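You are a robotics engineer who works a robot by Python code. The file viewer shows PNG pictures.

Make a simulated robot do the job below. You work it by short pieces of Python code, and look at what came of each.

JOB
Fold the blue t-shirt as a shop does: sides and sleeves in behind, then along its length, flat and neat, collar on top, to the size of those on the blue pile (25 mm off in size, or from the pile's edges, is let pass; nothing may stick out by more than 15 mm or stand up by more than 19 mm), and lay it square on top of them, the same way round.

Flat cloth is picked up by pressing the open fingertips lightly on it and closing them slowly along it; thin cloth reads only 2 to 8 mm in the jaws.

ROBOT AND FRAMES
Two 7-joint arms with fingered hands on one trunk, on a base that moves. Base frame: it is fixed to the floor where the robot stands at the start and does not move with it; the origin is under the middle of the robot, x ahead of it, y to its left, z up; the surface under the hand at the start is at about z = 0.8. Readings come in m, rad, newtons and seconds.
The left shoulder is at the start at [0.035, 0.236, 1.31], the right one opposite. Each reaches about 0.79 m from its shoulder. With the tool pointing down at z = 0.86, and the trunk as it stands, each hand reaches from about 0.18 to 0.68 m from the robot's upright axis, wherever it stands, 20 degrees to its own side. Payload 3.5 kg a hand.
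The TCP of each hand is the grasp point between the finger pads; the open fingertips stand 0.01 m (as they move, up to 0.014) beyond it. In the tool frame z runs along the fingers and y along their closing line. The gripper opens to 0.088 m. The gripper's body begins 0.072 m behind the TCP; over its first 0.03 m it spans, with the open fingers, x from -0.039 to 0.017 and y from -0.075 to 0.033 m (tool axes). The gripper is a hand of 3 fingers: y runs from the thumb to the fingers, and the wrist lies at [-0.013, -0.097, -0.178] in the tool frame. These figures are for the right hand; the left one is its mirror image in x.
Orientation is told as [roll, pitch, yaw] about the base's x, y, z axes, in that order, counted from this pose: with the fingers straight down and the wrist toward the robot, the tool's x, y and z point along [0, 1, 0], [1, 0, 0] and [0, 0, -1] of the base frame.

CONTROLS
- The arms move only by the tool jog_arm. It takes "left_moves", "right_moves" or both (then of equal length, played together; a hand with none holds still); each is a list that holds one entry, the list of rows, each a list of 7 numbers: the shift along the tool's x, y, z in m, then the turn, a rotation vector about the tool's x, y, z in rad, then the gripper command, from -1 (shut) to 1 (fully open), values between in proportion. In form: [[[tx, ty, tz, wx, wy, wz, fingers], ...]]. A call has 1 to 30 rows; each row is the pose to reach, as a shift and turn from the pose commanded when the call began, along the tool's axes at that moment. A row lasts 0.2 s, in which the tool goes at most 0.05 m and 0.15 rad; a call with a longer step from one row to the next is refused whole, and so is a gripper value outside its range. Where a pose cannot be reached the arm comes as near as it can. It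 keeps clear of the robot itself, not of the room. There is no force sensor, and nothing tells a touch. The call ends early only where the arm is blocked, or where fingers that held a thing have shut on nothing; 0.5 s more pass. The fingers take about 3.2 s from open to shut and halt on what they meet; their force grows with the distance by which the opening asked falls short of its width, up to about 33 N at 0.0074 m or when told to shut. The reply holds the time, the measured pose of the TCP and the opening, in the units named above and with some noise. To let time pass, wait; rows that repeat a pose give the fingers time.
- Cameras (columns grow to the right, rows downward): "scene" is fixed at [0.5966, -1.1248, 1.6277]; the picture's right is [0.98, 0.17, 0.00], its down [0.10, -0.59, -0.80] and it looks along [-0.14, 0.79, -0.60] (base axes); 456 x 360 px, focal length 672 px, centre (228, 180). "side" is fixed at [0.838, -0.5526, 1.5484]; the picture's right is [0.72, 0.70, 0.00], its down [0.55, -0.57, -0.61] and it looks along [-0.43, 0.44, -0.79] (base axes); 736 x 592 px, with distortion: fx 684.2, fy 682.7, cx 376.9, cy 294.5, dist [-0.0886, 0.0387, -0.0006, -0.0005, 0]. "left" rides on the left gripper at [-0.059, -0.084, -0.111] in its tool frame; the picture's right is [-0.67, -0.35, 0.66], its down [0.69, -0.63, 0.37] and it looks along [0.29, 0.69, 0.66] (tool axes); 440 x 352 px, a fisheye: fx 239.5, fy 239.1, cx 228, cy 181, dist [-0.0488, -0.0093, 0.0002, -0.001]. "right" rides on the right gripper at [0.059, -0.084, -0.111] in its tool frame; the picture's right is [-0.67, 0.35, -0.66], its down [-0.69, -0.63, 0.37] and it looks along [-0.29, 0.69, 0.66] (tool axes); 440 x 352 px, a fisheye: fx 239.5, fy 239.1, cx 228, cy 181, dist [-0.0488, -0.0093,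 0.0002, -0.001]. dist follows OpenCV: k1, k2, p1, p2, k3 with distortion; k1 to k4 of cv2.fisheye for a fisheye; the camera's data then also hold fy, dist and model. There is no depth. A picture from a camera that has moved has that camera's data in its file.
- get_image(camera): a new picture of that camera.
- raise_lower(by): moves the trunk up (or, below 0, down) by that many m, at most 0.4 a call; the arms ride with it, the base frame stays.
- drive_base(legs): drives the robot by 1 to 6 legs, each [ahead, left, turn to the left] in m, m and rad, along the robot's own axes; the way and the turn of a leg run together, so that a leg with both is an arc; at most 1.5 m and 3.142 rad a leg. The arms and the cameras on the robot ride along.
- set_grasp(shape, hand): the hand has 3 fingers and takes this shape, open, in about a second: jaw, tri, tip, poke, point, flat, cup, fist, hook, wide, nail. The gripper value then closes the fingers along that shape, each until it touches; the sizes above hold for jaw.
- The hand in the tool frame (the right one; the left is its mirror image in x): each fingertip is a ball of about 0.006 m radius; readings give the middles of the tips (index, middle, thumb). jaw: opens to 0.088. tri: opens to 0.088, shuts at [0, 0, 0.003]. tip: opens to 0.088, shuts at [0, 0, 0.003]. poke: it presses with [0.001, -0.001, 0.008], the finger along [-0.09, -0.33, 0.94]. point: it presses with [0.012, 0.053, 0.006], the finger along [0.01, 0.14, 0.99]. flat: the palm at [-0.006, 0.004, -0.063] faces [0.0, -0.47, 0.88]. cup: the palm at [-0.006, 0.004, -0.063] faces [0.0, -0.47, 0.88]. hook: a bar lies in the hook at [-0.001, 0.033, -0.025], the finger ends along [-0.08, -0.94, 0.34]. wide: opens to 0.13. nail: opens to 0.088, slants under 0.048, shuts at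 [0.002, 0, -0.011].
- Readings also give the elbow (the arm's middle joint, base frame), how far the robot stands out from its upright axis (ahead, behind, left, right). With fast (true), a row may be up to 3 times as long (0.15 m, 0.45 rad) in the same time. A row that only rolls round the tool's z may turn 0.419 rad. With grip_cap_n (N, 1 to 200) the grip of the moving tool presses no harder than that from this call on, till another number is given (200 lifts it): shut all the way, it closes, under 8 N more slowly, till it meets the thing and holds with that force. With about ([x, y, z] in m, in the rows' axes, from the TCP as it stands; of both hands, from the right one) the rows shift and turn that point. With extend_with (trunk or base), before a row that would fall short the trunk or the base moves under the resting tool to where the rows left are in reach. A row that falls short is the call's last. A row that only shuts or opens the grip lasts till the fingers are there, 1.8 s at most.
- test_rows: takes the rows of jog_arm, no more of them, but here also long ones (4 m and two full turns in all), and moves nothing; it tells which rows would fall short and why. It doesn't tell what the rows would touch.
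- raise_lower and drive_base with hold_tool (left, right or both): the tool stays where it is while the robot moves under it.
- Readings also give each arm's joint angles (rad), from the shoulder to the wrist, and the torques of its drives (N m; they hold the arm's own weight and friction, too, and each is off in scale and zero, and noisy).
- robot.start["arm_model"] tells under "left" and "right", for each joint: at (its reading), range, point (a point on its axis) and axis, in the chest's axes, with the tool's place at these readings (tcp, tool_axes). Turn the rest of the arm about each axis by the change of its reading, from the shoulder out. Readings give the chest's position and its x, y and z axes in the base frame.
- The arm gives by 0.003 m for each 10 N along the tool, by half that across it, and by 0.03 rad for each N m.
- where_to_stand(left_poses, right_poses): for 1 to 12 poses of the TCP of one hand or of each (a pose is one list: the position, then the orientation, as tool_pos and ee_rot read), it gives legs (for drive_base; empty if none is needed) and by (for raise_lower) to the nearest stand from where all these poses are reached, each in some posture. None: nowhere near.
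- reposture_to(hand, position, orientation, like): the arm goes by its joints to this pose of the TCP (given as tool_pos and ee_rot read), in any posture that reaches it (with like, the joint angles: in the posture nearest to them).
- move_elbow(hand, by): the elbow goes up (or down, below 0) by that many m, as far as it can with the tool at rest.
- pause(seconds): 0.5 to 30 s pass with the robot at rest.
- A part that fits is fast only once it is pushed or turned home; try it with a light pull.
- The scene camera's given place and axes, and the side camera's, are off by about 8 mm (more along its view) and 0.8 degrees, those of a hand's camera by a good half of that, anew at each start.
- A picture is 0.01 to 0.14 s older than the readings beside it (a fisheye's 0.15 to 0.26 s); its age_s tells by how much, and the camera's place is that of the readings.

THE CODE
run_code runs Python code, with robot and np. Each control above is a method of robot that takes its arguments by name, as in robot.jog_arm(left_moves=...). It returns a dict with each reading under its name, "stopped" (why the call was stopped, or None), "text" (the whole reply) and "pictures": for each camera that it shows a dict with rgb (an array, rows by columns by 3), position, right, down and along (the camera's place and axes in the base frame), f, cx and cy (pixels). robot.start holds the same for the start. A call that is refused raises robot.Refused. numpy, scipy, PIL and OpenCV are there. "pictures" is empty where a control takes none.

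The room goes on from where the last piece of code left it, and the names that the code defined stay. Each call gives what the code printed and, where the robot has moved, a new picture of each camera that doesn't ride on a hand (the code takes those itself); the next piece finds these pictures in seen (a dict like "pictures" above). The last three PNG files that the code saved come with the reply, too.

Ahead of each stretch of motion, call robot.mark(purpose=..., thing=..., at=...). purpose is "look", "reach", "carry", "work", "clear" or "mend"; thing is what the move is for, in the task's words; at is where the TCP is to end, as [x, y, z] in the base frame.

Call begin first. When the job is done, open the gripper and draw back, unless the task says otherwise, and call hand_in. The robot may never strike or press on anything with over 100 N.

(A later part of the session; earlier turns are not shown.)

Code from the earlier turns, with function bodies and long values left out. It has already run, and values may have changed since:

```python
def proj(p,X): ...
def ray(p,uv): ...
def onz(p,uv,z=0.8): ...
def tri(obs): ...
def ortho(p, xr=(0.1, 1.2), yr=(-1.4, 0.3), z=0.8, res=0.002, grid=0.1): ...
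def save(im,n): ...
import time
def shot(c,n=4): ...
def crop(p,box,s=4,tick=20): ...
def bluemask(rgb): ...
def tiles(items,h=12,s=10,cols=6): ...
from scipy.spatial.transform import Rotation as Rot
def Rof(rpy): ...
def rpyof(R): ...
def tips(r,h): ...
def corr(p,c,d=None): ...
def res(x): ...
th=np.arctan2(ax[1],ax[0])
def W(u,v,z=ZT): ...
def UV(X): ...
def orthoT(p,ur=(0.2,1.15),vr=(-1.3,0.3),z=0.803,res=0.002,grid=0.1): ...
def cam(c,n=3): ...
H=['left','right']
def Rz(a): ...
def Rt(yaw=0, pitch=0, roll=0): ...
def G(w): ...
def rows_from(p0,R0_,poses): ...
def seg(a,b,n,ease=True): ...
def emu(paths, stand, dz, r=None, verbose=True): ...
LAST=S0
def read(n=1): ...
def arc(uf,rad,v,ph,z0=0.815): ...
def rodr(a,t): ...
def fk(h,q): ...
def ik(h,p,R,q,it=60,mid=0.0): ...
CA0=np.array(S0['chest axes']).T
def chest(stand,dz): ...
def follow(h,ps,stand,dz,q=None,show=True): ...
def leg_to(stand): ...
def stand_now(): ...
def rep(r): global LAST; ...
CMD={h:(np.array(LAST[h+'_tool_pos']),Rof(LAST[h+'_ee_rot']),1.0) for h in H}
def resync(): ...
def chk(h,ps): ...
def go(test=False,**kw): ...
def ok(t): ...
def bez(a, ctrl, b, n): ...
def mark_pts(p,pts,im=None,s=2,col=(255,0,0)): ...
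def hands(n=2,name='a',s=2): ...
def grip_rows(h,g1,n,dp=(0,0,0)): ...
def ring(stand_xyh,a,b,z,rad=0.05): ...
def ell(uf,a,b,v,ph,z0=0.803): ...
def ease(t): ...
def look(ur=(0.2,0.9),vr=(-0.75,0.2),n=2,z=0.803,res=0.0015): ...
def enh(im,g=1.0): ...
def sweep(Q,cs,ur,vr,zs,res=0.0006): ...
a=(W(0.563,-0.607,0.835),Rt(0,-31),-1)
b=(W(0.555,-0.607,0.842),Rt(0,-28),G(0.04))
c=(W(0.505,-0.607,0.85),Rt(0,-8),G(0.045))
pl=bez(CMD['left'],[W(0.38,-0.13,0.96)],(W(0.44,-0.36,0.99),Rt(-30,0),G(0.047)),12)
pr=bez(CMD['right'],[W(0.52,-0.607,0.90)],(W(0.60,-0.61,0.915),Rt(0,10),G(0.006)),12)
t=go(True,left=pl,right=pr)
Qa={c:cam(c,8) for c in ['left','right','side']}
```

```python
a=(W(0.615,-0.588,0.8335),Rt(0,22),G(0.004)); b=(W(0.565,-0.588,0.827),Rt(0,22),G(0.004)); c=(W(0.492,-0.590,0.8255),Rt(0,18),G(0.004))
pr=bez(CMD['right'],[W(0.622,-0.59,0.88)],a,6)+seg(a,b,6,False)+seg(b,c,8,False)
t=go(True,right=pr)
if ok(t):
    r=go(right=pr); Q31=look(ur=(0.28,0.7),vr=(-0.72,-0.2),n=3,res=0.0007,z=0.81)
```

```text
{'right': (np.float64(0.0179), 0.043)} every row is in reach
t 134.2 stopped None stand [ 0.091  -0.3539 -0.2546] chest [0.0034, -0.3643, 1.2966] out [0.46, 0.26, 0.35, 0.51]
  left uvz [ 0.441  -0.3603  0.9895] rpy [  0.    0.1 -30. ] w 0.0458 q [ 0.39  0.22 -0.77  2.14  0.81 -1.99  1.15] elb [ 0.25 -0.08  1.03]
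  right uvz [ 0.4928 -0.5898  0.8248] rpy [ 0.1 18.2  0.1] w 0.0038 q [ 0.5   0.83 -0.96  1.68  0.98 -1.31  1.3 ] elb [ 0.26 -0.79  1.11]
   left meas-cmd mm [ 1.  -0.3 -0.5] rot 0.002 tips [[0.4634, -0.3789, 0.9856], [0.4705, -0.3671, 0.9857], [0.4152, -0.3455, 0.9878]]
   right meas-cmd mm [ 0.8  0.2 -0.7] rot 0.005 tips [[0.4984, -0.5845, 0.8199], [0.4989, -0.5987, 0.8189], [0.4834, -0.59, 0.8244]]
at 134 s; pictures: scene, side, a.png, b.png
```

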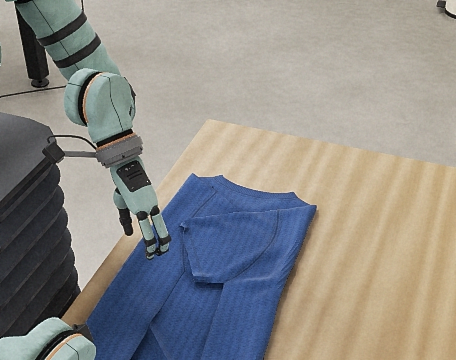

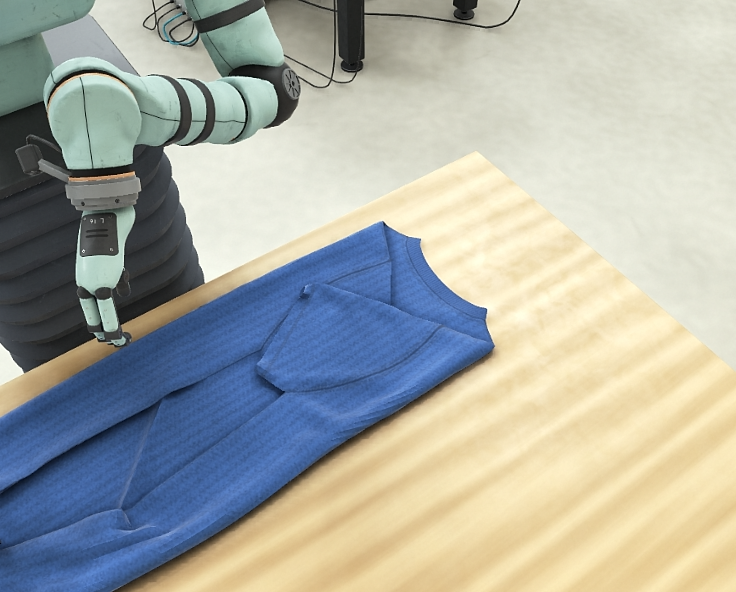

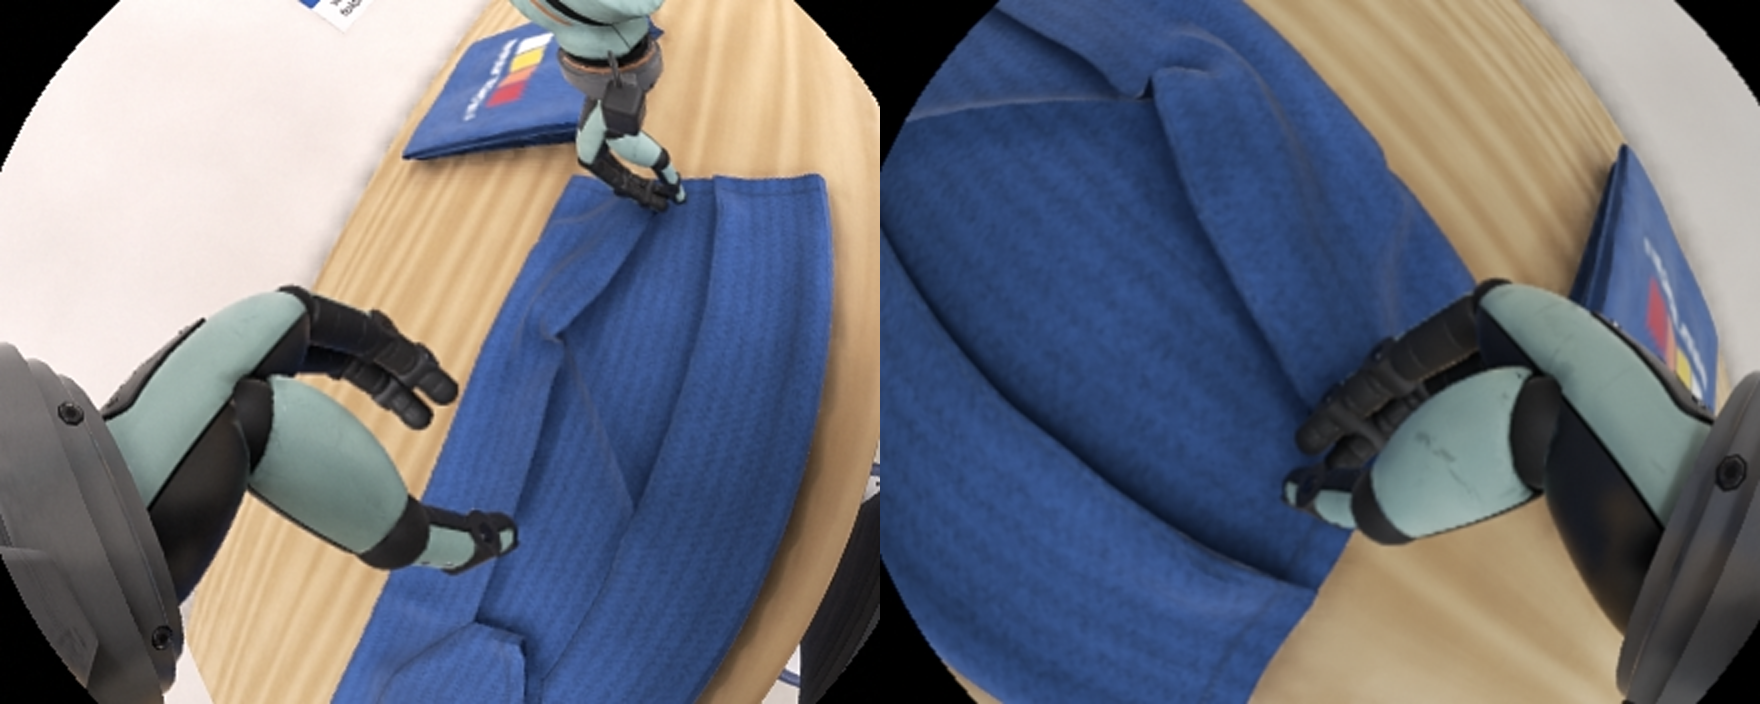

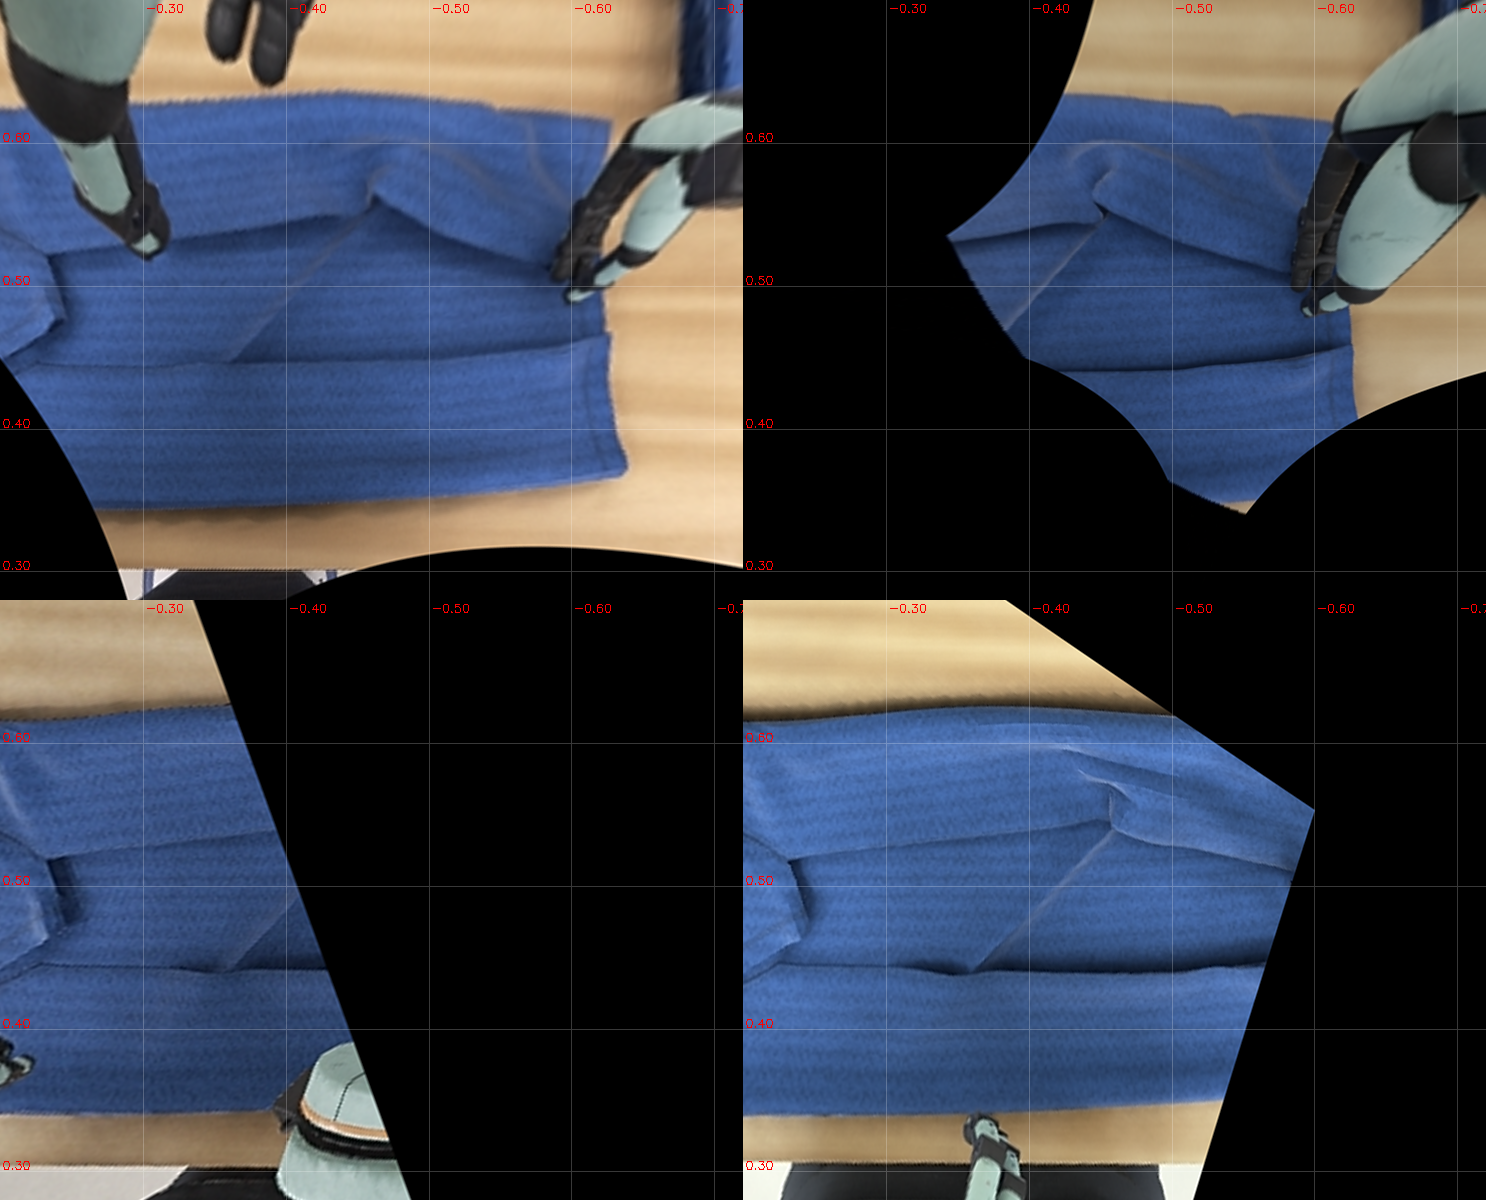

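```python
def segdist(a,b,c,d):
    t=np.linspace(0,1,9)[:,None]; A=a+(b-a)*t; B=c+(d-c)*t
    return np.linalg.norm(A[:,None]-B[None],axis=2).min()
def links(h,q,c,Rc):
    x,R,Ps,_=fk(h,q); cam_=x+R@np.array([0.059 if h=='right' else -0.059,-0.084,-0.111])
    return [c+Rc@p for p in (Ps[1],Ps[3],Ps[5],x,cam_)]
def trunkdist(pts,stand):
    Rb=Rz(th+np.radians(stand[2])); o=W(stand[0],stand[1],0); m=9
    for a,b in ((pts[1],pts[2]),(pts[2],pts[3]),(pts[4],pts[4])):
        for t in np.linspace(0,1,6):
            p=Rb.T@(a+(b-a)*t-o)
            for fx,hy,zt in ((0.17,0.14,1.05),(0.09,0.15,1.42)):
                m=min(m,np.linalg.norm([max(0,p[0]-fx),max(0,abs(p[1])-hy),max(0,p[2]-zt)]))
    return m
def evalp(paths,stand,dz=0,qs=None,ch=None):
    c,Rc=ch or chest(stand,dz); qs=dict(qs or {h:np.array(LAST[h+'_joint angles']) for h in H}); err={h:0 for h in H}; da=9; dt=9; mg=9
    for h in H:
        x,Rr,_,_=fk(h,qs[h])
        for p,R,_ in seg((c+Rc@x,Rc@Rr,0),paths[h][0],6,False): qs[h],e=ik(h,Rc.T@(p-c),Rc.T@R,qs[h],20)
    for i in range(len(paths['left'])):
        L_={}
        for h in H:
            p,R,_=paths[h][i]; qs[h],e=ik(h,Rc.T@(p-c),Rc.T@R,qs[h],40); err[h]=max(err[h],e); L_[h]=links(h,qs[h],c,Rc)
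            dt=min(dt,trunkdist(L_[h],stand)); mg=min(mg,qs[h][3],2.513-qs[h][3])
        a,b=L_['left'],L_['right']
        da=min(da,*[segdist(a[i1],a[i2],b[j1],b[j2]) for i1,i2 in((1,2),(2,3),(2,4)) for j1,j2 in((1,2),(2,3),(2,4))])
    return qs,round(err['left']*1000),round(err['right']*1000),round(da,3),round(dt,3),round(mg,2)
def half1(yl):
    sl=1 if yl>0 else -0.6
    return {'left':[(W(0.38,v,z),Rt(yl,sl*p),0) for v,z,p in((-0.64,0.83,0),(-0.6,0.81,0),(-0.52,0.97,5),(-0.33,1.08,15))],
            'right':[(W(0.59,v,z),Rt(90,p),0) for v,z,p in((-0.63,0.83,0),(-0.59,0.81,0),(-0.52,0.97,5),(-0.33,1.08,15))]}
def half2(yl):
    sl=1 if yl>0 else -0.6
    return {'left':[(W(0.38,v,z),Rt(yl,sl*p),0) for v,z,p in((-0.33,1.08,15),(-0.15,0.97,30),(-0.02,0.85,40),(0.05,0.83,-10))],
            'right':[(W(0.59,v,z),Rt(90,p),0) for v,z,p in((-0.33,1.08,15),(-0.15,0.97,30),(-0.02,0.85,40),(0.05,0.83,-10))]}
t0=time.time()
for nm,f,vs in (('h1',half1,(-0.5,-0.6,-0.7,-0.8)),('h2',half2,(-0.15,-0.25,-0.35,-0.45))):
  for yl in (90,-90):
    for yaw in ((20,40,55) if yl>0 else (0,20)):
        for u in (0.0,0.07):
            for v in vs:
                o=evalp(f(yl),(u,v,yaw))[1:]
                if max(o[:2])<25: print(nm,yl,(u,v,yaw),o)
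print(time.time()-t0)
```

```text
h1 -90 (0.0, -0.5, 20) (16, 3, np.float64(0.188), np.float64(0.098), np.float64(0.19))
h1 -90 (0.07, -0.5, 20) (0, 0, np.float64(0.189), np.float64(0.047), np.float64(0.6))
h1 -90 (0.07, -0.6, 20) (0, 16, np.float64(0.186), np.float64(0.075), np.float64(0.36))
11.422656297683716
at 134 s; pictures: none, as the robot has not moved
```

```python
def chestb(stand,dz):
    # lowered trunk with its bow (measured at -0.265; taken as linear)
    Rb=Rz(th+np.radians(stand[2])); b=0.30*(-dz/0.265); Ry=Rot.from_euler('y',b).as_matrix()
    piv=np.array([-0.0242-0.0064,-0.0047,1.2968+dz-0.303]); p=piv+Ry@np.array([0.0064,0,0.303])
    return W(stand[0],stand[1],0)+Rb@p,Rb@Ry@CA0
print(chestb((0.091,-0.3539,-0.2546),-0.265))
def half2(yl,pe=40):
    sl=1 if yl>0 else -0.6
    return {'left':[(W(0.38,v,z),Rt(yl,sl*p),0) for v,z,p in((-0.33,1.08,15),(-0.15,0.97,pe*0.75),(-0.02,0.85,pe),(0.05,0.83,-10))],
            'right':[(W(0.59,v,z),Rt(90,p),0) for v,z,p in((-0.33,1.08,15),(-0.15,0.97,pe*0.75),(-0.02,0.85,pe),(0.05,0.83,-10))]}
res_=[]
for nm,f,vs in (('h1',half1,(-0.45,-0.55,-0.65,-0.75,-0.85)),('h2',half2,(0.0,-0.1,-0.2,-0.3))):
  for yl in (90,-90):
    for yaw in (0,15,30,45):
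        for u,dz in ((0.0,-0.1),(0.07,0),(0.07,-0.1)):
            for v in vs:
                st=(u,v,yaw); o=evalp(f(yl),st,ch=chestb(st,dz))[1:]
                res_.append((nm,yl,st,dz,o))
for nm in ('h1','h2'):
  for yl in (90,-90):
    rr=sorted([r for r in res_ if r[0]==nm and r[1]==yl],key=lambda r:max(r[4][:2])-100*min(r[4][3],0.08)-10*min(r[4][4],0.5))
    for r in rr[:6]: print(r[:4],[float(x) for x in r[4]])
```

```text
(array([ 0.08714389, -0.38151577,  1.01637563]), array([[ 0.93171743,  0.18941069,  0.3099553 ],
       [-0.17918815,  0.98189811, -0.06154551],
       [-0.31600084,  0.00181514,  0.94879174]]))
('h1', 90, (0.07, -0.75, 45), 0) [12.0, 31.0, 0.079, 0.009, 0.36]
('h1', 90, (0.0, -0.75, 45), -0.1) [46.0, 36.0, 0.074, 0.057, 0.36]
('h1', 90, (0.07, -0.65, 30), 0) [53.0, 13.0, 0.085, 0.0, 0.36]
('h1', 90, (0.07, -0.75, 30), -0.1) [60.0, 58.0, 0.09, 0.0, 0.36]
('h1', 90, (0.07, -0.75, 45), -0.1) [63.0, 0.0, 0.081, 0.0, 0.41]
('h1', 90, (0.07, -0.65, 15), 0) [38.0, 69.0, 0.074, 0.0, 0.42]
('h1', -90, (0.0, -0.45, 15), -0.1) [0.0, 0.0, 0.189, 0.085, 0.63]
('h1', -90, (0.0, -0.55, 30), -0.1) [0.0, 0.0, 0.189, 0.083, 0.88]
('h1', -90, (0.07, -0.65, 30), -0.1) [0.0, 0.0, 0.188, 0.094, 0.61]
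('h1', -90, (0.0, -0.65, 45), -0.1) [0.0, 0.0, 0.188, 0.083, 0.79]
('h1', -90, (0.07, -0.65, 45), -0.1) [0.0, 0.0, 0.188, 0.074, 0.5]
('h1', -90, (0.07, -0.55, 15), -0.1) [0.0, 0.0, 0.188, 0.071, 0.4]
('h2', 90, (0.0, -0.3, 45), -0.1) [10.0, 15.0, 0.084, 0.098, 0.36]
('h2', 90, (0.0, -0.2, 45), -0.1) [63.0, 0.0, 0.092, 0.062, 0.67]
('h2', 90, (0.0, -0.2, 30), -0.1) [63.0, 6.0, 0.081, 0.113, 0.26]
('h2', 90, (0.0, -0.3, 30), -0.1) [30.0, 66.0, 0.052, 0.141, 0.42]
('h2', 90, (0.0, -0.1, 30), -0.1) [112.0, 0.0, 0.085, 0.091, 0.88]
('h2', 90, (0.0, -0.1, 15), -0.1) [109.0, 15.0, 0.085, 0.135, 0.08]
('h2', -90, (0.07, -0.1, 15), -0.1) [0.0, 0.0, 0.18, 0.089, 0.51]
('h2', -90, (0.0, -0.1, 30), -0.1) [0.0, 0.0, 0.18, 0.14, 0.81]
('h2', -90, (0.07, -0.2, 30), -0.1) [0.0, 0.0, 0.18, 0.1, 0.52]
('h2', -90, (0.0, -0.2, 45), -0.1) [0.0, 0.0, 0.18, 0.152, 0.67]
('h2', -90, (0.07, -0.1, 30), 0) [0.0, 0.0, 0.18, 0.079, 0.67]
('h2', -90, (0.07, -0.1, 30), -0.1) [0.0, 0.0, 0.18, 0.079, 0.58]
at 134 s; pictures: none, as the robot has not moved
```

```python
def P2(l): return {'left':[(W(a[0],a[1],a[2]),Rt(a[3],a[4]),0) for a,b in l],'right':[(W(b[0],b[1],b[2]),Rt(b[3],b[4]),0) for a,b in l]}
h1=P2([((0.39,-0.60,0.85,-90,0),(0.59,-0.585,0.85,90,0)),((0.39,-0.60,0.81,-90,0),(0.59,-0.585,0.81,90,0)),((0.363,-0.64,0.86,-90,0),(0.59,-0.64,0.86,90,0)),((0.363,-0.52,1.0,-90,-5),(0.59,-0.52,1.0,90,5)),((0.363,-0.33,1.09,-90,-10),(0.59,-0.33,1.09,90,15))])
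h2=P2([((0.363,-0.33,1.09,-90,-10),(0.59,-0.33,1.09,90,15)),((0.363,-0.17,0.98,-90,-20),(0.59,-0.17,0.98,90,28)),((0.363,-0.03,0.85,-90,-26),(0.59,-0.03,0.85,90,40)),((0.363,0.06,0.84,-90,15),(0.59,0.06,0.84,90,-10)),((0.37,0.0,0.82,-90,0),(0.585,0.0,0.82,90,0)),((0.37,-0.15,1.0,-90,0),(0.585,-0.15,1.0,90,0)),((0.37,-0.27,1.15,-90,0),(0.585,-0.27,1.15,90,0))])
for nm,pp,vs in (('h1',h1,(-0.45,-0.5,-0.55,-0.6)),('h2',h2,(-0.05,-0.1,-0.15,-0.2,-0.25))):
    out=[]
    for yaw in (10,20,30):
        for u in (-0.03,0.0,0.03,0.06):
            for v in vs:
                st=(u,v,yaw); o=evalp(pp,st,ch=chestb(st,-0.1))[1:]; out.append((st,[float(x) for x in o]))
    out.sort(key=lambda r:max(r[1][:2])-300*min(r[1][3],0.11)-20*min(r[1][4],0.7))
    for o in out[:7]: print(nm,o)
# carry end: left upside down
st=(0.09,-0.816,0)
dr=P2([((0.55,-0.71,1.2,-180,20),(0.55,-0.925,1.2,0,-15)),((0.92,-0.71,1.15,-180,50),(0.92,-0.925,1.15,0,-30)),((0.78,-0.71,1.0,-180,45),(0.78,-0.925,1.0,0,-30)),((0.63,-0.71,0.87,-180,45),(0.63,-0.925,0.87,0,-28))])
qs=evalp(h2,(0.0,-0.15,20),ch=chestb((0.0,-0.15,20),-0.1))[0]; print(qs)
for dz in (-0.1,-0.18,-0.265):
    o=evalp(dr,st,qs=qs,ch=chestb(st,dz)); print(dz,o)
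```

```text
h1 ((0.03, -0.6, 30), [0.0, 0.0, 0.178, 0.089, 0.71])
h1 ((0.0, -0.5, 20), [0.0, 0.0, 0.178, 0.091, 0.66])
h1 ((-0.03, -0.55, 30), [0.0, 0.0, 0.178, 0.09, 0.67])
h1 ((0.0, -0.55, 30), [0.0, 0.0, 0.178, 0.088, 0.87])
h1 ((0.0, -0.6, 30), [0.0, 0.0, 0.178, 0.1, 0.52])
h1 ((-0.03, -0.45, 20), [0.0, 0.0, 0.178, 0.092, 0.59])
h1 ((0.0, -0.45, 10), [0.0, 0.0, 0.178, 0.094, 0.47])
h2 ((0.0, -0.05, 20), [0.0, 0.0, 0.196, 0.115, 0.82])
h2 ((-0.03, -0.1, 30), [0.0, 0.0, 0.196, 0.143, 0.7])
h2 ((0.0, -0.1, 30), [0.0, 0.0, 0.196, 0.117, 0.79])
h2 ((0.0, -0.15, 30), [0.0, 0.0, 0.196, 0.133, 0.81])
h2 ((0.0, -0.1, 20), [0.0, 0.0, 0.196, 0.125, 0.68])
h2 ((0.03, -0.15, 30), [0.0, 0.0, 0.196, 0.116, 0.68])
h2 ((-0.03, -0.05, 20), [0.0, 0.0, 0.179, 0.143, 0.64])
{'left': array([ 1.60071738, -0.1736538 , -0.56482469,  1.36581822,  1.95695541,
       -2.00000547,  0.39116713]), 'right': array([ 1.17652513,  1.31401269, -0.53256406,  1.49152153,  2.55541334,
       -1.84633647, -0.12566309])}
-0.1 ({'left': array([ 1.3233921 ,  0.6865415 , -1.34708468,  1.55830911,  1.67129427,
       -1.56181821, -1.4992437 ]), 'right': array([ 1.21944848, -0.20568242, -2.1638433 ,  0.06491   ,  0.69698513,
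       -0.79937245,  2.14510841])}, 112, 191, np.float64(0.08), np.float64(0.107), np.float64(0.06))
-0.18 ({'left': array([ 1.16447019,  0.61050224, -0.75516802,  1.77496352,  1.88577178,
       -2.3616162 , -1.14214966]), 'right': array([ 1.07186536,  0.84850918, -1.12400381,  2.16359518,  0.53856844,
       -1.80063033,  2.04897977])}, 147, 0, np.float64(0.183), np.float64(0.193), np.float64(0.35))
-0.265 ({'left': array([ 2.04538925,  0.07823263, -0.19359659,  0.06491   ,  1.37635377,
       -2.40452242, -1.81330851]), 'right': array([ 1.33571638,  0.94581694, -1.00056205,  2.37023401,  0.96544062,
       -2.11845843,  2.18025501])}, 213, 0, np.float64(0.193), np.float64(0.201), np.float64(0.06))
at 134 s; pictures: none, as the robot has not moved
```

```python
def trunkfront(yaw): a=np.radians(yaw); return 0.12*np.cos(a)+0.09*abs(np.sin(a))+0.055
h1b=P2([((0.39,-0.60,0.81,90,0),(0.59,-0.585,0.81,90,0)),((0.363,-0.64,0.86,90,0),(0.59,-0.64,0.86,90,0)),((0.363,-0.52,1.0,90,5),(0.59,-0.52,1.0,90,5)),((0.363,-0.33,1.09,90,15),(0.59,-0.33,1.09,90,15))])
h2b=P2([((0.363,-0.33,1.09,90,15),(0.59,-0.33,1.09,90,15)),((0.363,-0.17,0.98,90,28),(0.59,-0.17,0.98,90,28)),((0.363,-0.03,0.85,90,35),(0.59,-0.03,0.85,90,35)),((0.363,0.06,0.84,90,-10),(0.59,0.06,0.84,90,-10))])
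pk=P2([((0.37,0.0,0.9,90,0),(0.585,0.0,0.9,90,0)),((0.37,0.0,0.815,90,0),(0.585,0.0,0.815,90,0)),((0.37,-0.12,1.0,90,0),(0.585,-0.12,1.0,90,0)),((0.37,-0.22,1.13,90,0),(0.585,-0.22,1.13,90,0))])
for nm,pp,vs in (('h1b',h1b,(-0.7,-0.8,-0.9,-1.0)),('h2b',h2b,(-0.25,-0.32,-0.4,-0.48)),('pk',pk,(-0.25,-0.32,-0.4,-0.48))):
    out=[]
    for yaw in (45,60,75):
        for u in (0.0,0.04,0.075):
          for dz in (0,-0.1):
            for v in vs:
                st=(u,v,yaw); o=evalp(pp,st,ch=chestb(st,dz))[1:]; out.append((st,dz,[float(x) for x in o]))
    out.sort(key=lambda r:max(r[2][:2])-300*min(r[2][3],0.08)-300*min(r[2][2],0.12)-20*min(r[2][4],0.7))
    for o in out[:7]: print(nm,o)
```

```text
h1b ((0.075, -0.9, 75), -0.1, [34.0, 2.0, 0.091, 0.075, 0.19])
h1b ((0.075, -0.8, 60), 0, [31.0, 6.0, 0.106, 0.025, 0.14])
h1b ((0.075, -0.7, 45), 0, [32.0, 0.0, 0.099, 0.0, 0.65])
h1b ((0.075, -0.9, 75), 0, [59.0, 34.0, 0.109, 0.064, 0.39])
h1b ((0.04, -0.8, 60), -0.1, [49.0, 0.0, 0.091, 0.04, 0.49])
h1b ((0.04, -0.9, 75), -0.1, [61.0, 20.0, 0.109, 0.102, 0.06])
h1b ((0.0, -0.8, 60), -0.1, [64.0, 17.0, 0.099, 0.103, 0.36])
h2b ((0.04, -0.4, 60), -0.1, [0.0, 0.0, 0.109, 0.104, 0.44])
h2b ((0.075, -0.4, 60), -0.1, [0.0, 0.0, 0.109, 0.082, 0.31])
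h2b ((0.04, -0.32, 60), -0.1, [0.0, 0.0, 0.109, 0.046, 0.38])
h2b ((0.0, -0.4, 60), -0.1, [0.0, 8.0, 0.104, 0.12, 0.29])
h2b ((0.04, -0.32, 45), -0.1, [14.0, 0.0, 0.107, 0.095, 0.53])
h2b ((0.0, -0.32, 45), -0.1, [9.0, 8.0, 0.104, 0.108, 0.29])
h2b ((0.0, -0.32, 60), -0.1, [15.0, 0.0, 0.109, 0.049, 0.55])
pk ((0.0, -0.32, 60), -0.1, [0.0, 0.0, 0.097, 0.085, 0.58])
pk ((0.04, -0.48, 60), -0.1, [4.0, 0.0, 0.096, 0.089, 0.49])
pk ((0.075, -0.48, 75), -0.1, [2.0, 0.0, 0.097, 0.106, 0.32])
pk ((0.04, -0.4, 75), -0.1, [13.0, 0.0, 0.097, 0.102, 0.4])
pk ((0.04, -0.32, 60), 0, [14.0, 0.0, 0.097, 0.071, 0.46])
pk ((0.075, -0.48, 60), -0.1, [15.0, 0.0, 0.097, 0.067, 0.57])
pk ((0.075, -0.4, 75), -0.1, [18.0, 0.0, 0.087, 0.079, 0.26])
at 134 s; pictures: none, as the robot has not moved
```

```python
h2=P2([((0.363,-0.33,1.09,-90,-10),(0.59,-0.33,1.09,90,15)),((0.363,-0.17,0.98,-90,-20),(0.59,-0.17,0.98,90,28)),((0.363,-0.03,0.85,-90,-26),(0.59,-0.03,0.85,90,40)),((0.363,0.06,0.84,-90,15),(0.59,0.06,0.84,90,-10))])
out=[]
for yaw in (45,52,60):
    for u in (0.0,0.03,0.06):
        for v in (-0.26,-0.31,-0.36,-0.41):
            st=(u,v,yaw); ch=chestb(st,-0.1)
            a=[float(x) for x in evalp(h2,st,ch=ch)[1:]]; b=[float(x) for x in evalp(pk,st,ch=ch)[1:]]; out.append((st,a,b))
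out.sort(key=lambda r:sum(max(x[:2])-300*min(x[3],0.09)-300*min(x[2],0.12)-20*min(x[4],0.7) for x in r[1:]))
for o in out[:8]: print(o)
def emub(paths,stand,dz):
    # the robot's own test, with the poses carried into the present chest frame
    c,Rc=chestb(stand,dz); c0=np.array(LAST['chest position']); R0c=np.array(LAST['chest axes']).T; M=R0c@Rc.T; kw={}
    for h,ps in paths.items():
        kw[h+'_moves']=[rows_from(CMD[h][0],CMD[h][1],[(c0+M@(np.array(p)-c),M@R,CMD[h][2]) for p,R,g in ps])]
    t=robot.test_rows(**kw); print(stand,dz,'\n'.join(l for l in t['text'].split('\n') if 'fingertips' not in l)); return t
up=P2([((0.39,-0.5,1.0,-60,0),(0.59,-0.6,1.0,45,0))])
for st in [(0.0,-0.55,30),(0.01,-0.52,25),(0.02,-0.6,35)]:
    emub({h:up[h]+h1[h] for h in H},st,-0.1)
up=P2([((0.37,-0.1,1.0,30,0),(0.59,-0.2,1.0,60,0))])
for st in [o[0] for o in out[:3]]:
    emub({h:up[h]+pk[h] for h in H},st,-0.1)
```

```text
((0.03, -0.26, 60), [17.0, 9.0, 0.198, 0.103, 0.06], [3.0, 0.0, 0.097, 0.039, 0.42])
((0.0, -0.31, 60), [59.0, 0.0, 0.201, 0.142, 0.36], [0.0, 0.0, 0.097, 0.085, 0.57])
((0.0, -0.26, 60), [44.0, 0.0, 0.201, 0.129, 0.07], [16.0, 0.0, 0.097, 0.043, 0.54])
((0.0, -0.36, 60), [74.0, 0.0, 0.201, 0.152, 0.06], [27.0, 0.0, 0.091, 0.087, 0.64])
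((0.0, -0.26, 45), [0.0, 0.0, 0.196, 0.133, 0.64], [100.0, 0.0, 0.08, 0.045, 0.7])
((0.0, -0.31, 52), [28.0, 0.0, 0.201, 0.139, 0.06], [65.0, 0.0, 0.074, 0.064, 0.67])
((0.03, -0.31, 45), [0.0, 0.0, 0.196, 0.112, 0.43], [92.0, 0.0, 0.097, 0.013, 0.61])
((0.03, -0.36, 52), [31.0, 5.0, 0.201, 0.125, 0.06], [68.0, 0.0, 0.097, 0.045, 0.6])
(0.0, -0.55, 30) -0.1 every row is in reach
(0.01, -0.52, 25) -0.1 every row is in reach
(0.02, -0.6, 35) -0.1 every row is in reach
(0.03, -0.26, 60) -0.1 left hand would fall short: row 4, 5 (row 4: the arm would meet the robot's body; short by 0.175 m and 0.0 rad; no clear posture reaches the last pose from here; it does with the base -0.141 m ahead and -0.141 to the left; with extend_with the robot looks for a place from which the rows are in reach)
(0.0, -0.31, 60) -0.1 left hand would fall short: row 3, 4, 5 (row 3: the arm would meet the robot's body; short by 0.021 m and 0.0 rad; no clear posture reaches the last pose from here; it does with the base -0.141 m ahead and -0.141 to the left; with extend_with the robot looks for a place from which the rows are in reach)
(0.0, -0.26, 60) -0.1 left hand would fall short: row 2, 3, 4, 5 (row 2: the arm would meet the robot's body; short by 0.02 m and 0.157 rad; no clear posture reaches the last pose from here; it does with the base -0.141 m ahead and -0.141 to the left and the trunk moved by -0.15; with extend_with the robot looks for a place from which the rows are in reach)
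at 134 s; pictures: scene, side
```

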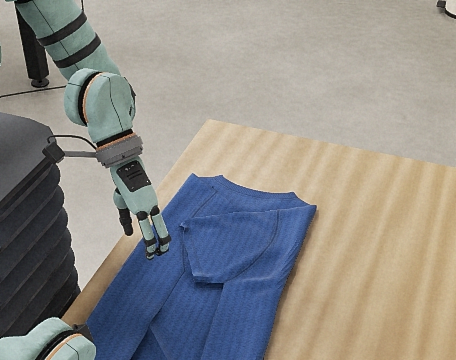

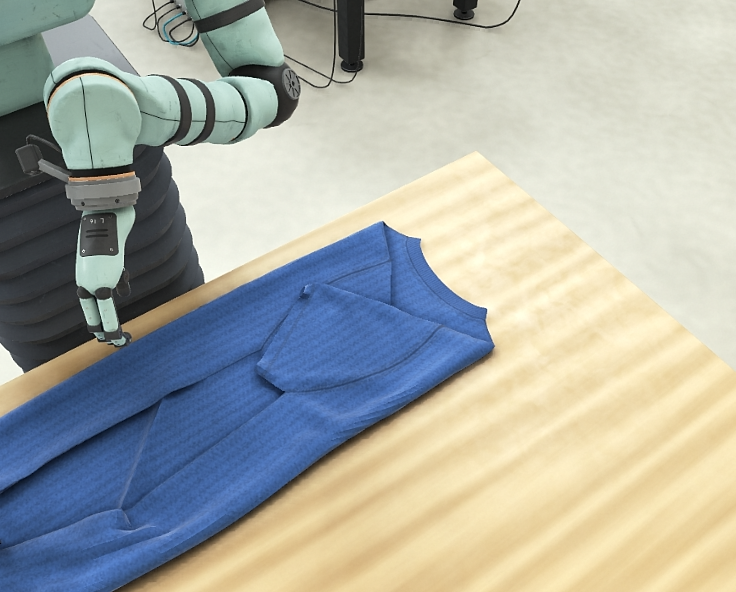

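```python
def pair(cu,cv,z,rot,pl_,pr_,hw=0.107):
    # rot: turn of the held edge from 'left near / right far' (0) to 'left left / right right' (-90)
    a=np.radians(rot); d=np.array([np.cos(a),np.sin(a)])*hw
    return ((cu-d[0],cv-d[1],z,-90+rot,pl_),(cu+d[0],cv+d[1],z,90+rot,pr_))
stB=(0.0,-0.1,25)
qs,*o=evalp(h2,stB,ch=chestb(stB,-0.1)); print('h2',o)
pk2=P2([pair(0.478,0.0,0.82,0,0,0),pair(0.478,-0.12,1.0,0,0,0),pair(0.478,-0.2,1.13,0,0,0),pair(0.478,-0.15,1.17,0,0,0),pair(0.478,-0.05,1.17,-20,20,-5),pair(0.48,0.05,1.17,-45,45,-15),pair(0.47,0.12,1.17,-65,60,-25)])
q2,*o=evalp(pk2,stB,qs=qs,ch=chestb(stB,-0.1)); print('pick+turn',o,q2)
st=(0.085,-0.816,0)
for dz in (-0.15,-0.2,-0.265):
    for pe in (45,65):
        dr=P2([pair(0.66,-0.816,1.17,-90,65,-25),pair(0.8,-0.816,1.17,-90,80,-35),pair(0.92,-0.816,1.14,-90,90,-45),pair(0.78,-0.816,1.0,-90,75,-35),pair(0.63,-0.816,0.875,-90,pe,-28)])
        c,Rc=chestb(st,dz); q3=dict(q2); es=[]
        for i in range(len(dr['left'])):
            q3,*o=evalp({h:dr[h][i:i+1] for h in H},st,qs=q3,ch=(c,Rc)); es.append((o[0],o[1],float(o[2]),round(float(UV(links('left',q3['left'],c,Rc)[1])[2]),2),round(float(UV(links('right',q3['right'],c,Rc)[1])[2]),2)))
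        print(dz,pe,es,q3['left'].round(2))
```

```text
h2 [0, 0, np.float64(0.196), np.float64(0.125), np.float64(0.89)]
pick+turn [0, 0, np.float64(0.164), np.float64(0.153), np.float64(0.32)] {'left': array([ 1.46995652,  0.70340138, -0.65356369,  1.86948609,  2.38643581,
       -2.74504302, -0.72404482]), 'right': array([ 1.58909222,  1.00992806, -1.02295427,  2.19054215,  1.36283479,
       -1.97314841,  2.08739153])}
-0.15 45 [(0, 0, 0.159, 1.16, 1.21), (0, 0, 0.155, 1.11, 1.18), (1, 0, 0.155, 1.2, 1.16), (95, 0, 0.171, 1.17, 1.07), (132, 0, 0.2, 1.12, 0.99)] [ 1.66 -0.01 -0.09  0.06  0.89 -1.89 -2.15]
-0.15 65 [(0, 0, 0.159, 1.16, 1.21), (0, 0, 0.155, 1.11, 1.18), (1, 0, 0.155, 1.2, 1.16), (95, 0, 0.171, 1.17, 1.07), (182, 0, 0.172, 1.1, 0.99)] [ 1.62 -0.1  -0.21  0.06  0.58 -1.5  -2.11]
-0.2 45 [(0, 0, 0.159, 1.16, 1.18), (0, 0, 0.155, 1.08, 1.14), (0, 0, 0.155, 1.14, 1.13), (0, 0, 0.159, 0.96, 1.04), (0, 0, 0.182, 0.94, 0.96)] [ 1.14  0.52 -0.58  1.79  2.11 -2.76 -0.89]
-0.2 65 [(0, 0, 0.159, 1.16, 1.18), (0, 0, 0.155, 1.08, 1.14), (0, 0, 0.155, 1.14, 1.13), (0, 0, 0.159, 0.96, 1.04), (0, 0, 0.162, 0.84, 0.96)] [ 0.8   0.12 -0.3   2.02  1.32 -2.83 -1.33]
-0.265 45 [(0, 0, 0.159, 1.15, 1.14), (0, 0, 0.155, 1.06, 1.1), (0, 0, 0.155, 1.11, 1.08), (0, 0, 0.159, 0.92, 1.0), (0, 0, 0.182, 0.95, 0.92)] [ 1.45  0.72 -0.7   1.89  2.38 -2.65 -0.76]
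-0.265 65 [(0, 0, 0.159, 1.15, 1.14), (0, 0, 0.155, 1.06, 1.1), (0, 0, 0.155, 1.11, 1.08), (0, 0, 0.159, 0.92, 1.0), (0, 0, 0.162, 0.89, 0.92)] [ 1.27  0.66 -0.63  2.14  2.   -2.75 -0.71]
at 134 s; pictures: none, as the robot has not moved
```

```python
def remap(w,st_from,st_to):
    Rr=Rz(np.radians(st_to[2]-st_from[2])); return (Rr@(w[0]-W(st_from[0],st_from[1],0))+W(st_to[0],st_to[1],0),Rr@w[1],w[2])
stA=(0.0,-0.55,30); sn=stand_now()
tl=remap((W(0.392,-0.595,0.975),Rt(-90,0),G(0.055)),stA,sn); tr=remap((W(0.588,-0.585,0.975),Rt(90,0),G(0.055)),stA,sn)
pr=bez(CMD['right'],[W(0.495,-0.59,0.93)],tr,16)
pl=bez(CMD['left'],[W(0.42,-0.42,1.0)],tl,16)
robot.mark(purpose='reach',thing='blue t-shirt, both hem corners',at=W(0.392,-0.598,0.815).tolist())
t=go(True,left=pl,right=pr)
if ok(t):
    r=go(left=pl,right=pr)
    r=rep(robot.drive_base(legs=[leg_to(stA)]))
    if not r['stopped']:
        r=rep(robot.raise_lower(by=-0.1)); print(r['chest axes'],chestb(stand_now(),-0.1)[0])
    resync()
    Q32=look(ur=(0.28,0.7),vr=(-0.72,-0.2),n=3,res=0.0007,z=0.81)
```

```text
{'left': (np.float64(0.0182), 0.123), 'right': (np.float64(0.0164), 0.084)} every row is in reach
t 138.6 stopped None stand [ 0.091  -0.3539 -0.2546] chest [0.0045, -0.3661, 1.2959] out [0.54, 0.26, 0.31, 0.56]
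  left uvz [ 0.4074 -0.5904  0.9745] rpy [  -0.4    0.  -120.3] w 0.0539 q [ 1.16 -0.15 -1.11  1.04  1.83 -1.36 -0.52] elb [ 0.37 -0.24  1.17]
  right uvz [ 0.5826 -0.6809  0.9736] rpy [ 0.   0.  59.7] w 0.0554 q [ 0.66  1.12 -0.75  1.44  2.06 -1.12 -0.57] elb [ 0.27 -0.84  1.2 ]
   left meas-cmd mm [ 0.5 -0.1 -0.5] rot 0.007 tips [[0.3866, -0.6165, 0.9714], [0.3984, -0.6233, 0.9715], [0.4245, -0.5617, 0.9725]]
   right meas-cmd mm [ 1.4 -0.5 -1.4] rot 0.0 tips [[0.5952, -0.6498, 0.9702], [0.6075, -0.6566, 0.9703], [0.5651, -0.7101, 0.9707]]
t 140.6 stopped None stand [ 2.90000e-03 -5.53000e-01  2.98257e+01] chest [-0.1184, -0.5496, 1.2959] out [0.54, 0.26, 0.32, 0.55]
  left uvz [ 0.3913 -0.5917  0.9742] rpy [ -0.2   0.  -89.9] w 0.0539 q [ 1.15 -0.15 -1.11  1.04  1.82 -1.35 -0.51] elb [ 0.18 -0.31  1.17]
  right uvz [ 0.5883 -0.5809  0.974 ] rpy [ 0.   0.2 90.2] w 0.0554 q [ 0.66  1.12 -0.76  1.44  2.05 -1.12 -0.56] elb [ 0.4  -0.88  1.2 ]
t 142.4 stopped None stand [ 2.90000e-03 -5.52700e-01  2.98257e+01] chest [-0.0993, -0.5448, 1.1949] out [0.54, 0.26, 0.31, 0.56]
  left uvz [ 0.3902 -0.5945  0.8756] rpy [ -0.3   0.1 -89.9] w 0.0539 q [ 1.14 -0.14 -1.05  1.16  1.72 -1.44 -0.39] elb [ 0.19 -0.3   1.04]
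  right uvz [ 0.5876 -0.5837  0.8755] rpy [ 0.  0. 90.] w 0.0554 q [ 0.58  1.13 -0.57  1.56  1.99 -1.19 -0.48] elb [ 0.4  -0.89  1.09]
[[0.9391, 0.3308, -0.0932], [-0.3321, 0.9433, 0.002], [0.0886, 0.0291, 0.9956]] [-0.0881223  -0.54495508  1.19413747]
at 142 s; pictures: scene, side, a.png, b.png
```

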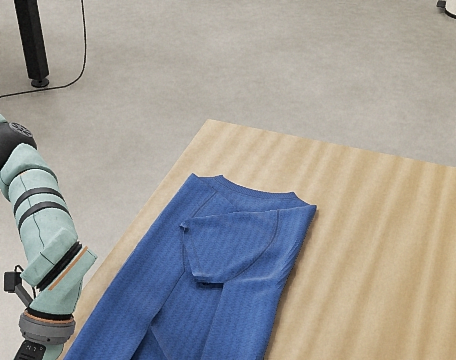

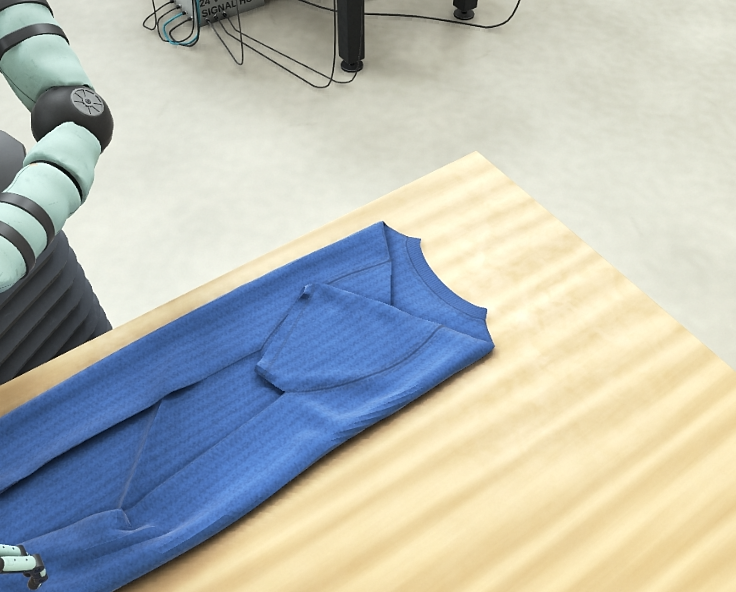

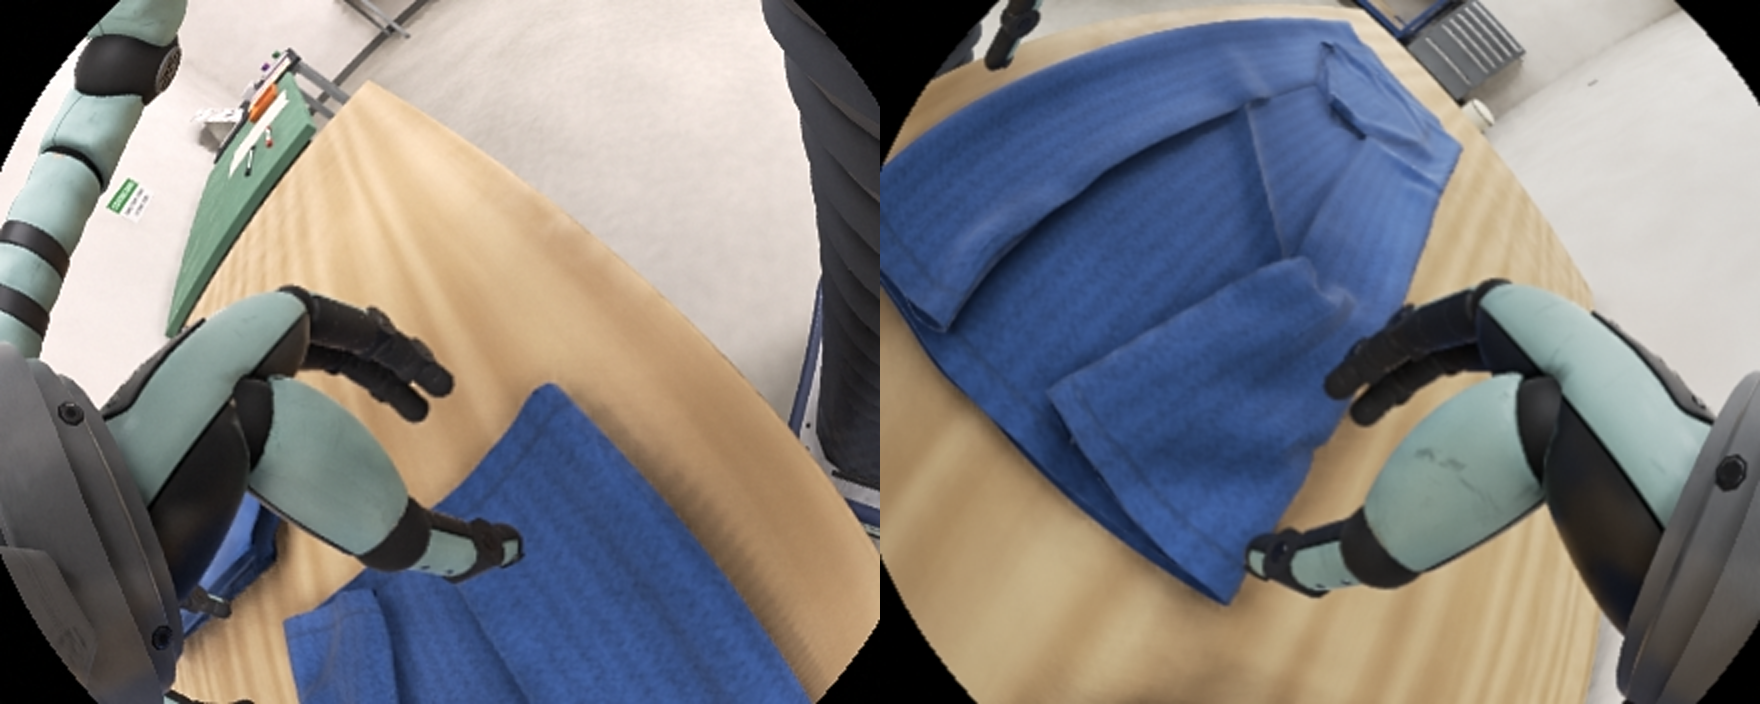

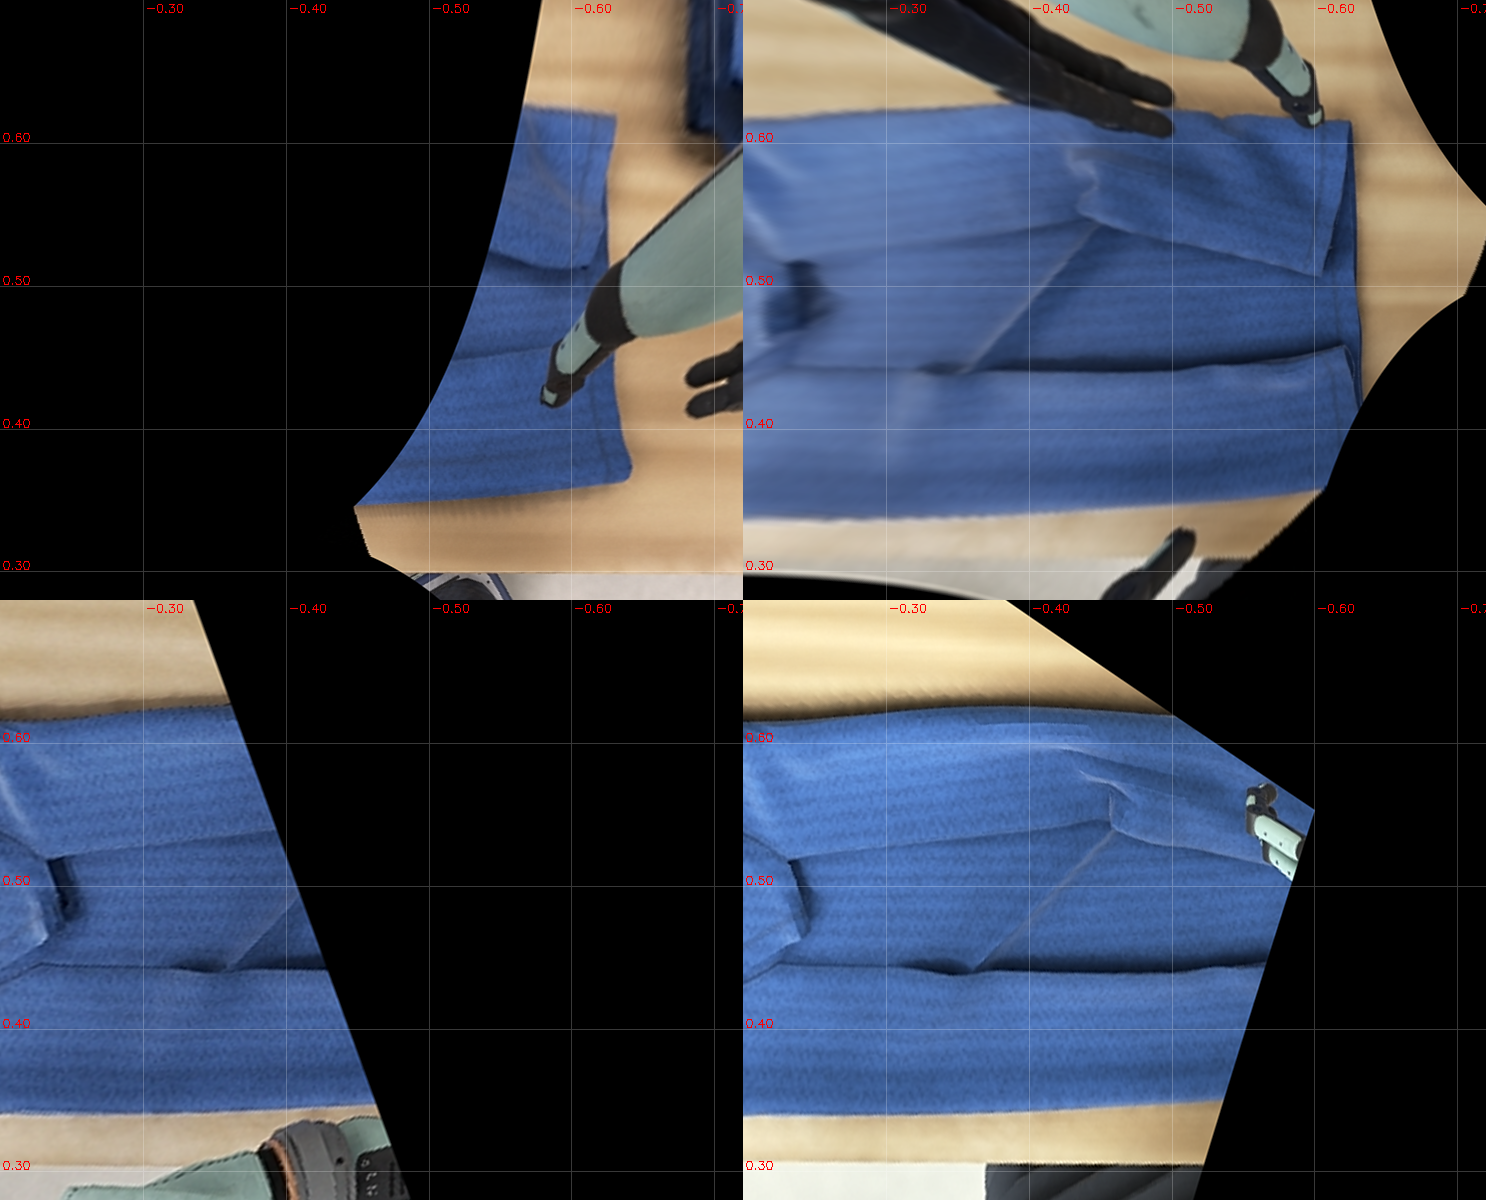

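```python
def chestb(stand,dz):
    Rb=Rz(th+np.radians(stand[2])); b=max(0,1.382*(-dz-0.048)); Ry=Rot.from_euler('y',b).as_matrix()
    piv=np.array([-0.0242-0.0064,-0.0020,1.2968+dz-0.303]); p=piv+Ry@np.array([0.0064,0,0.303])
    return W(stand[0],stand[1],0)+Rb@p,Rb@Ry@CA0
pl=seg(CMD['left'],(W(0.388,-0.597,0.8115),Rt(-90,0),G(0.055)),7)
pr=seg(CMD['right'],(W(0.589,-0.582,0.8115),Rt(90,0),G(0.055)),7)
t=go(True,left=pl,right=pr)
if ok(t):
    r=go(left=pl,right=pr); Q33=hands(2)
```

```text
{'left': (np.float64(0.0114), 0.001), 'right': (np.float64(0.0114), 0.0)} every row is in reach
t 144.3 stopped None stand [ 2.90000e-03 -5.52800e-01  2.98257e+01] chest [-0.1012, -0.5444, 1.1949] out [0.54, 0.26, 0.31, 0.54]
  left uvz [ 0.3879 -0.5969  0.8137] rpy [  0.3  -0.4 -89.8] w 0.0542 q [ 1.17 -0.14 -1.27  1.01  1.8  -1.15 -0.61] elb [ 0.19 -0.31  1.05]
  right uvz [ 0.5891 -0.5814  0.8133] rpy [ 0.  -0.2 90. ] w 0.0554 q [ 0.55  1.   -0.59  1.41  1.92 -1.13 -0.63] elb [ 0.39 -0.87  1.05]
   left meas-cmd mm [-0.1  0.1  2.2] rot 0.01 tips [[0.3832, -0.63, 0.8108], [0.3985, -0.6302, 0.8104], [0.3878, -0.5623, 0.8104]]
   right meas-cmd mm [0.1 0.6 1.8] rot 0.003 tips [[0.5843, -0.5482, 0.81], [0.5983, -0.5479, 0.8101], [0.5887, -0.6169, 0.8099]]
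at 144 s; pictures: scene, side, a.png
```

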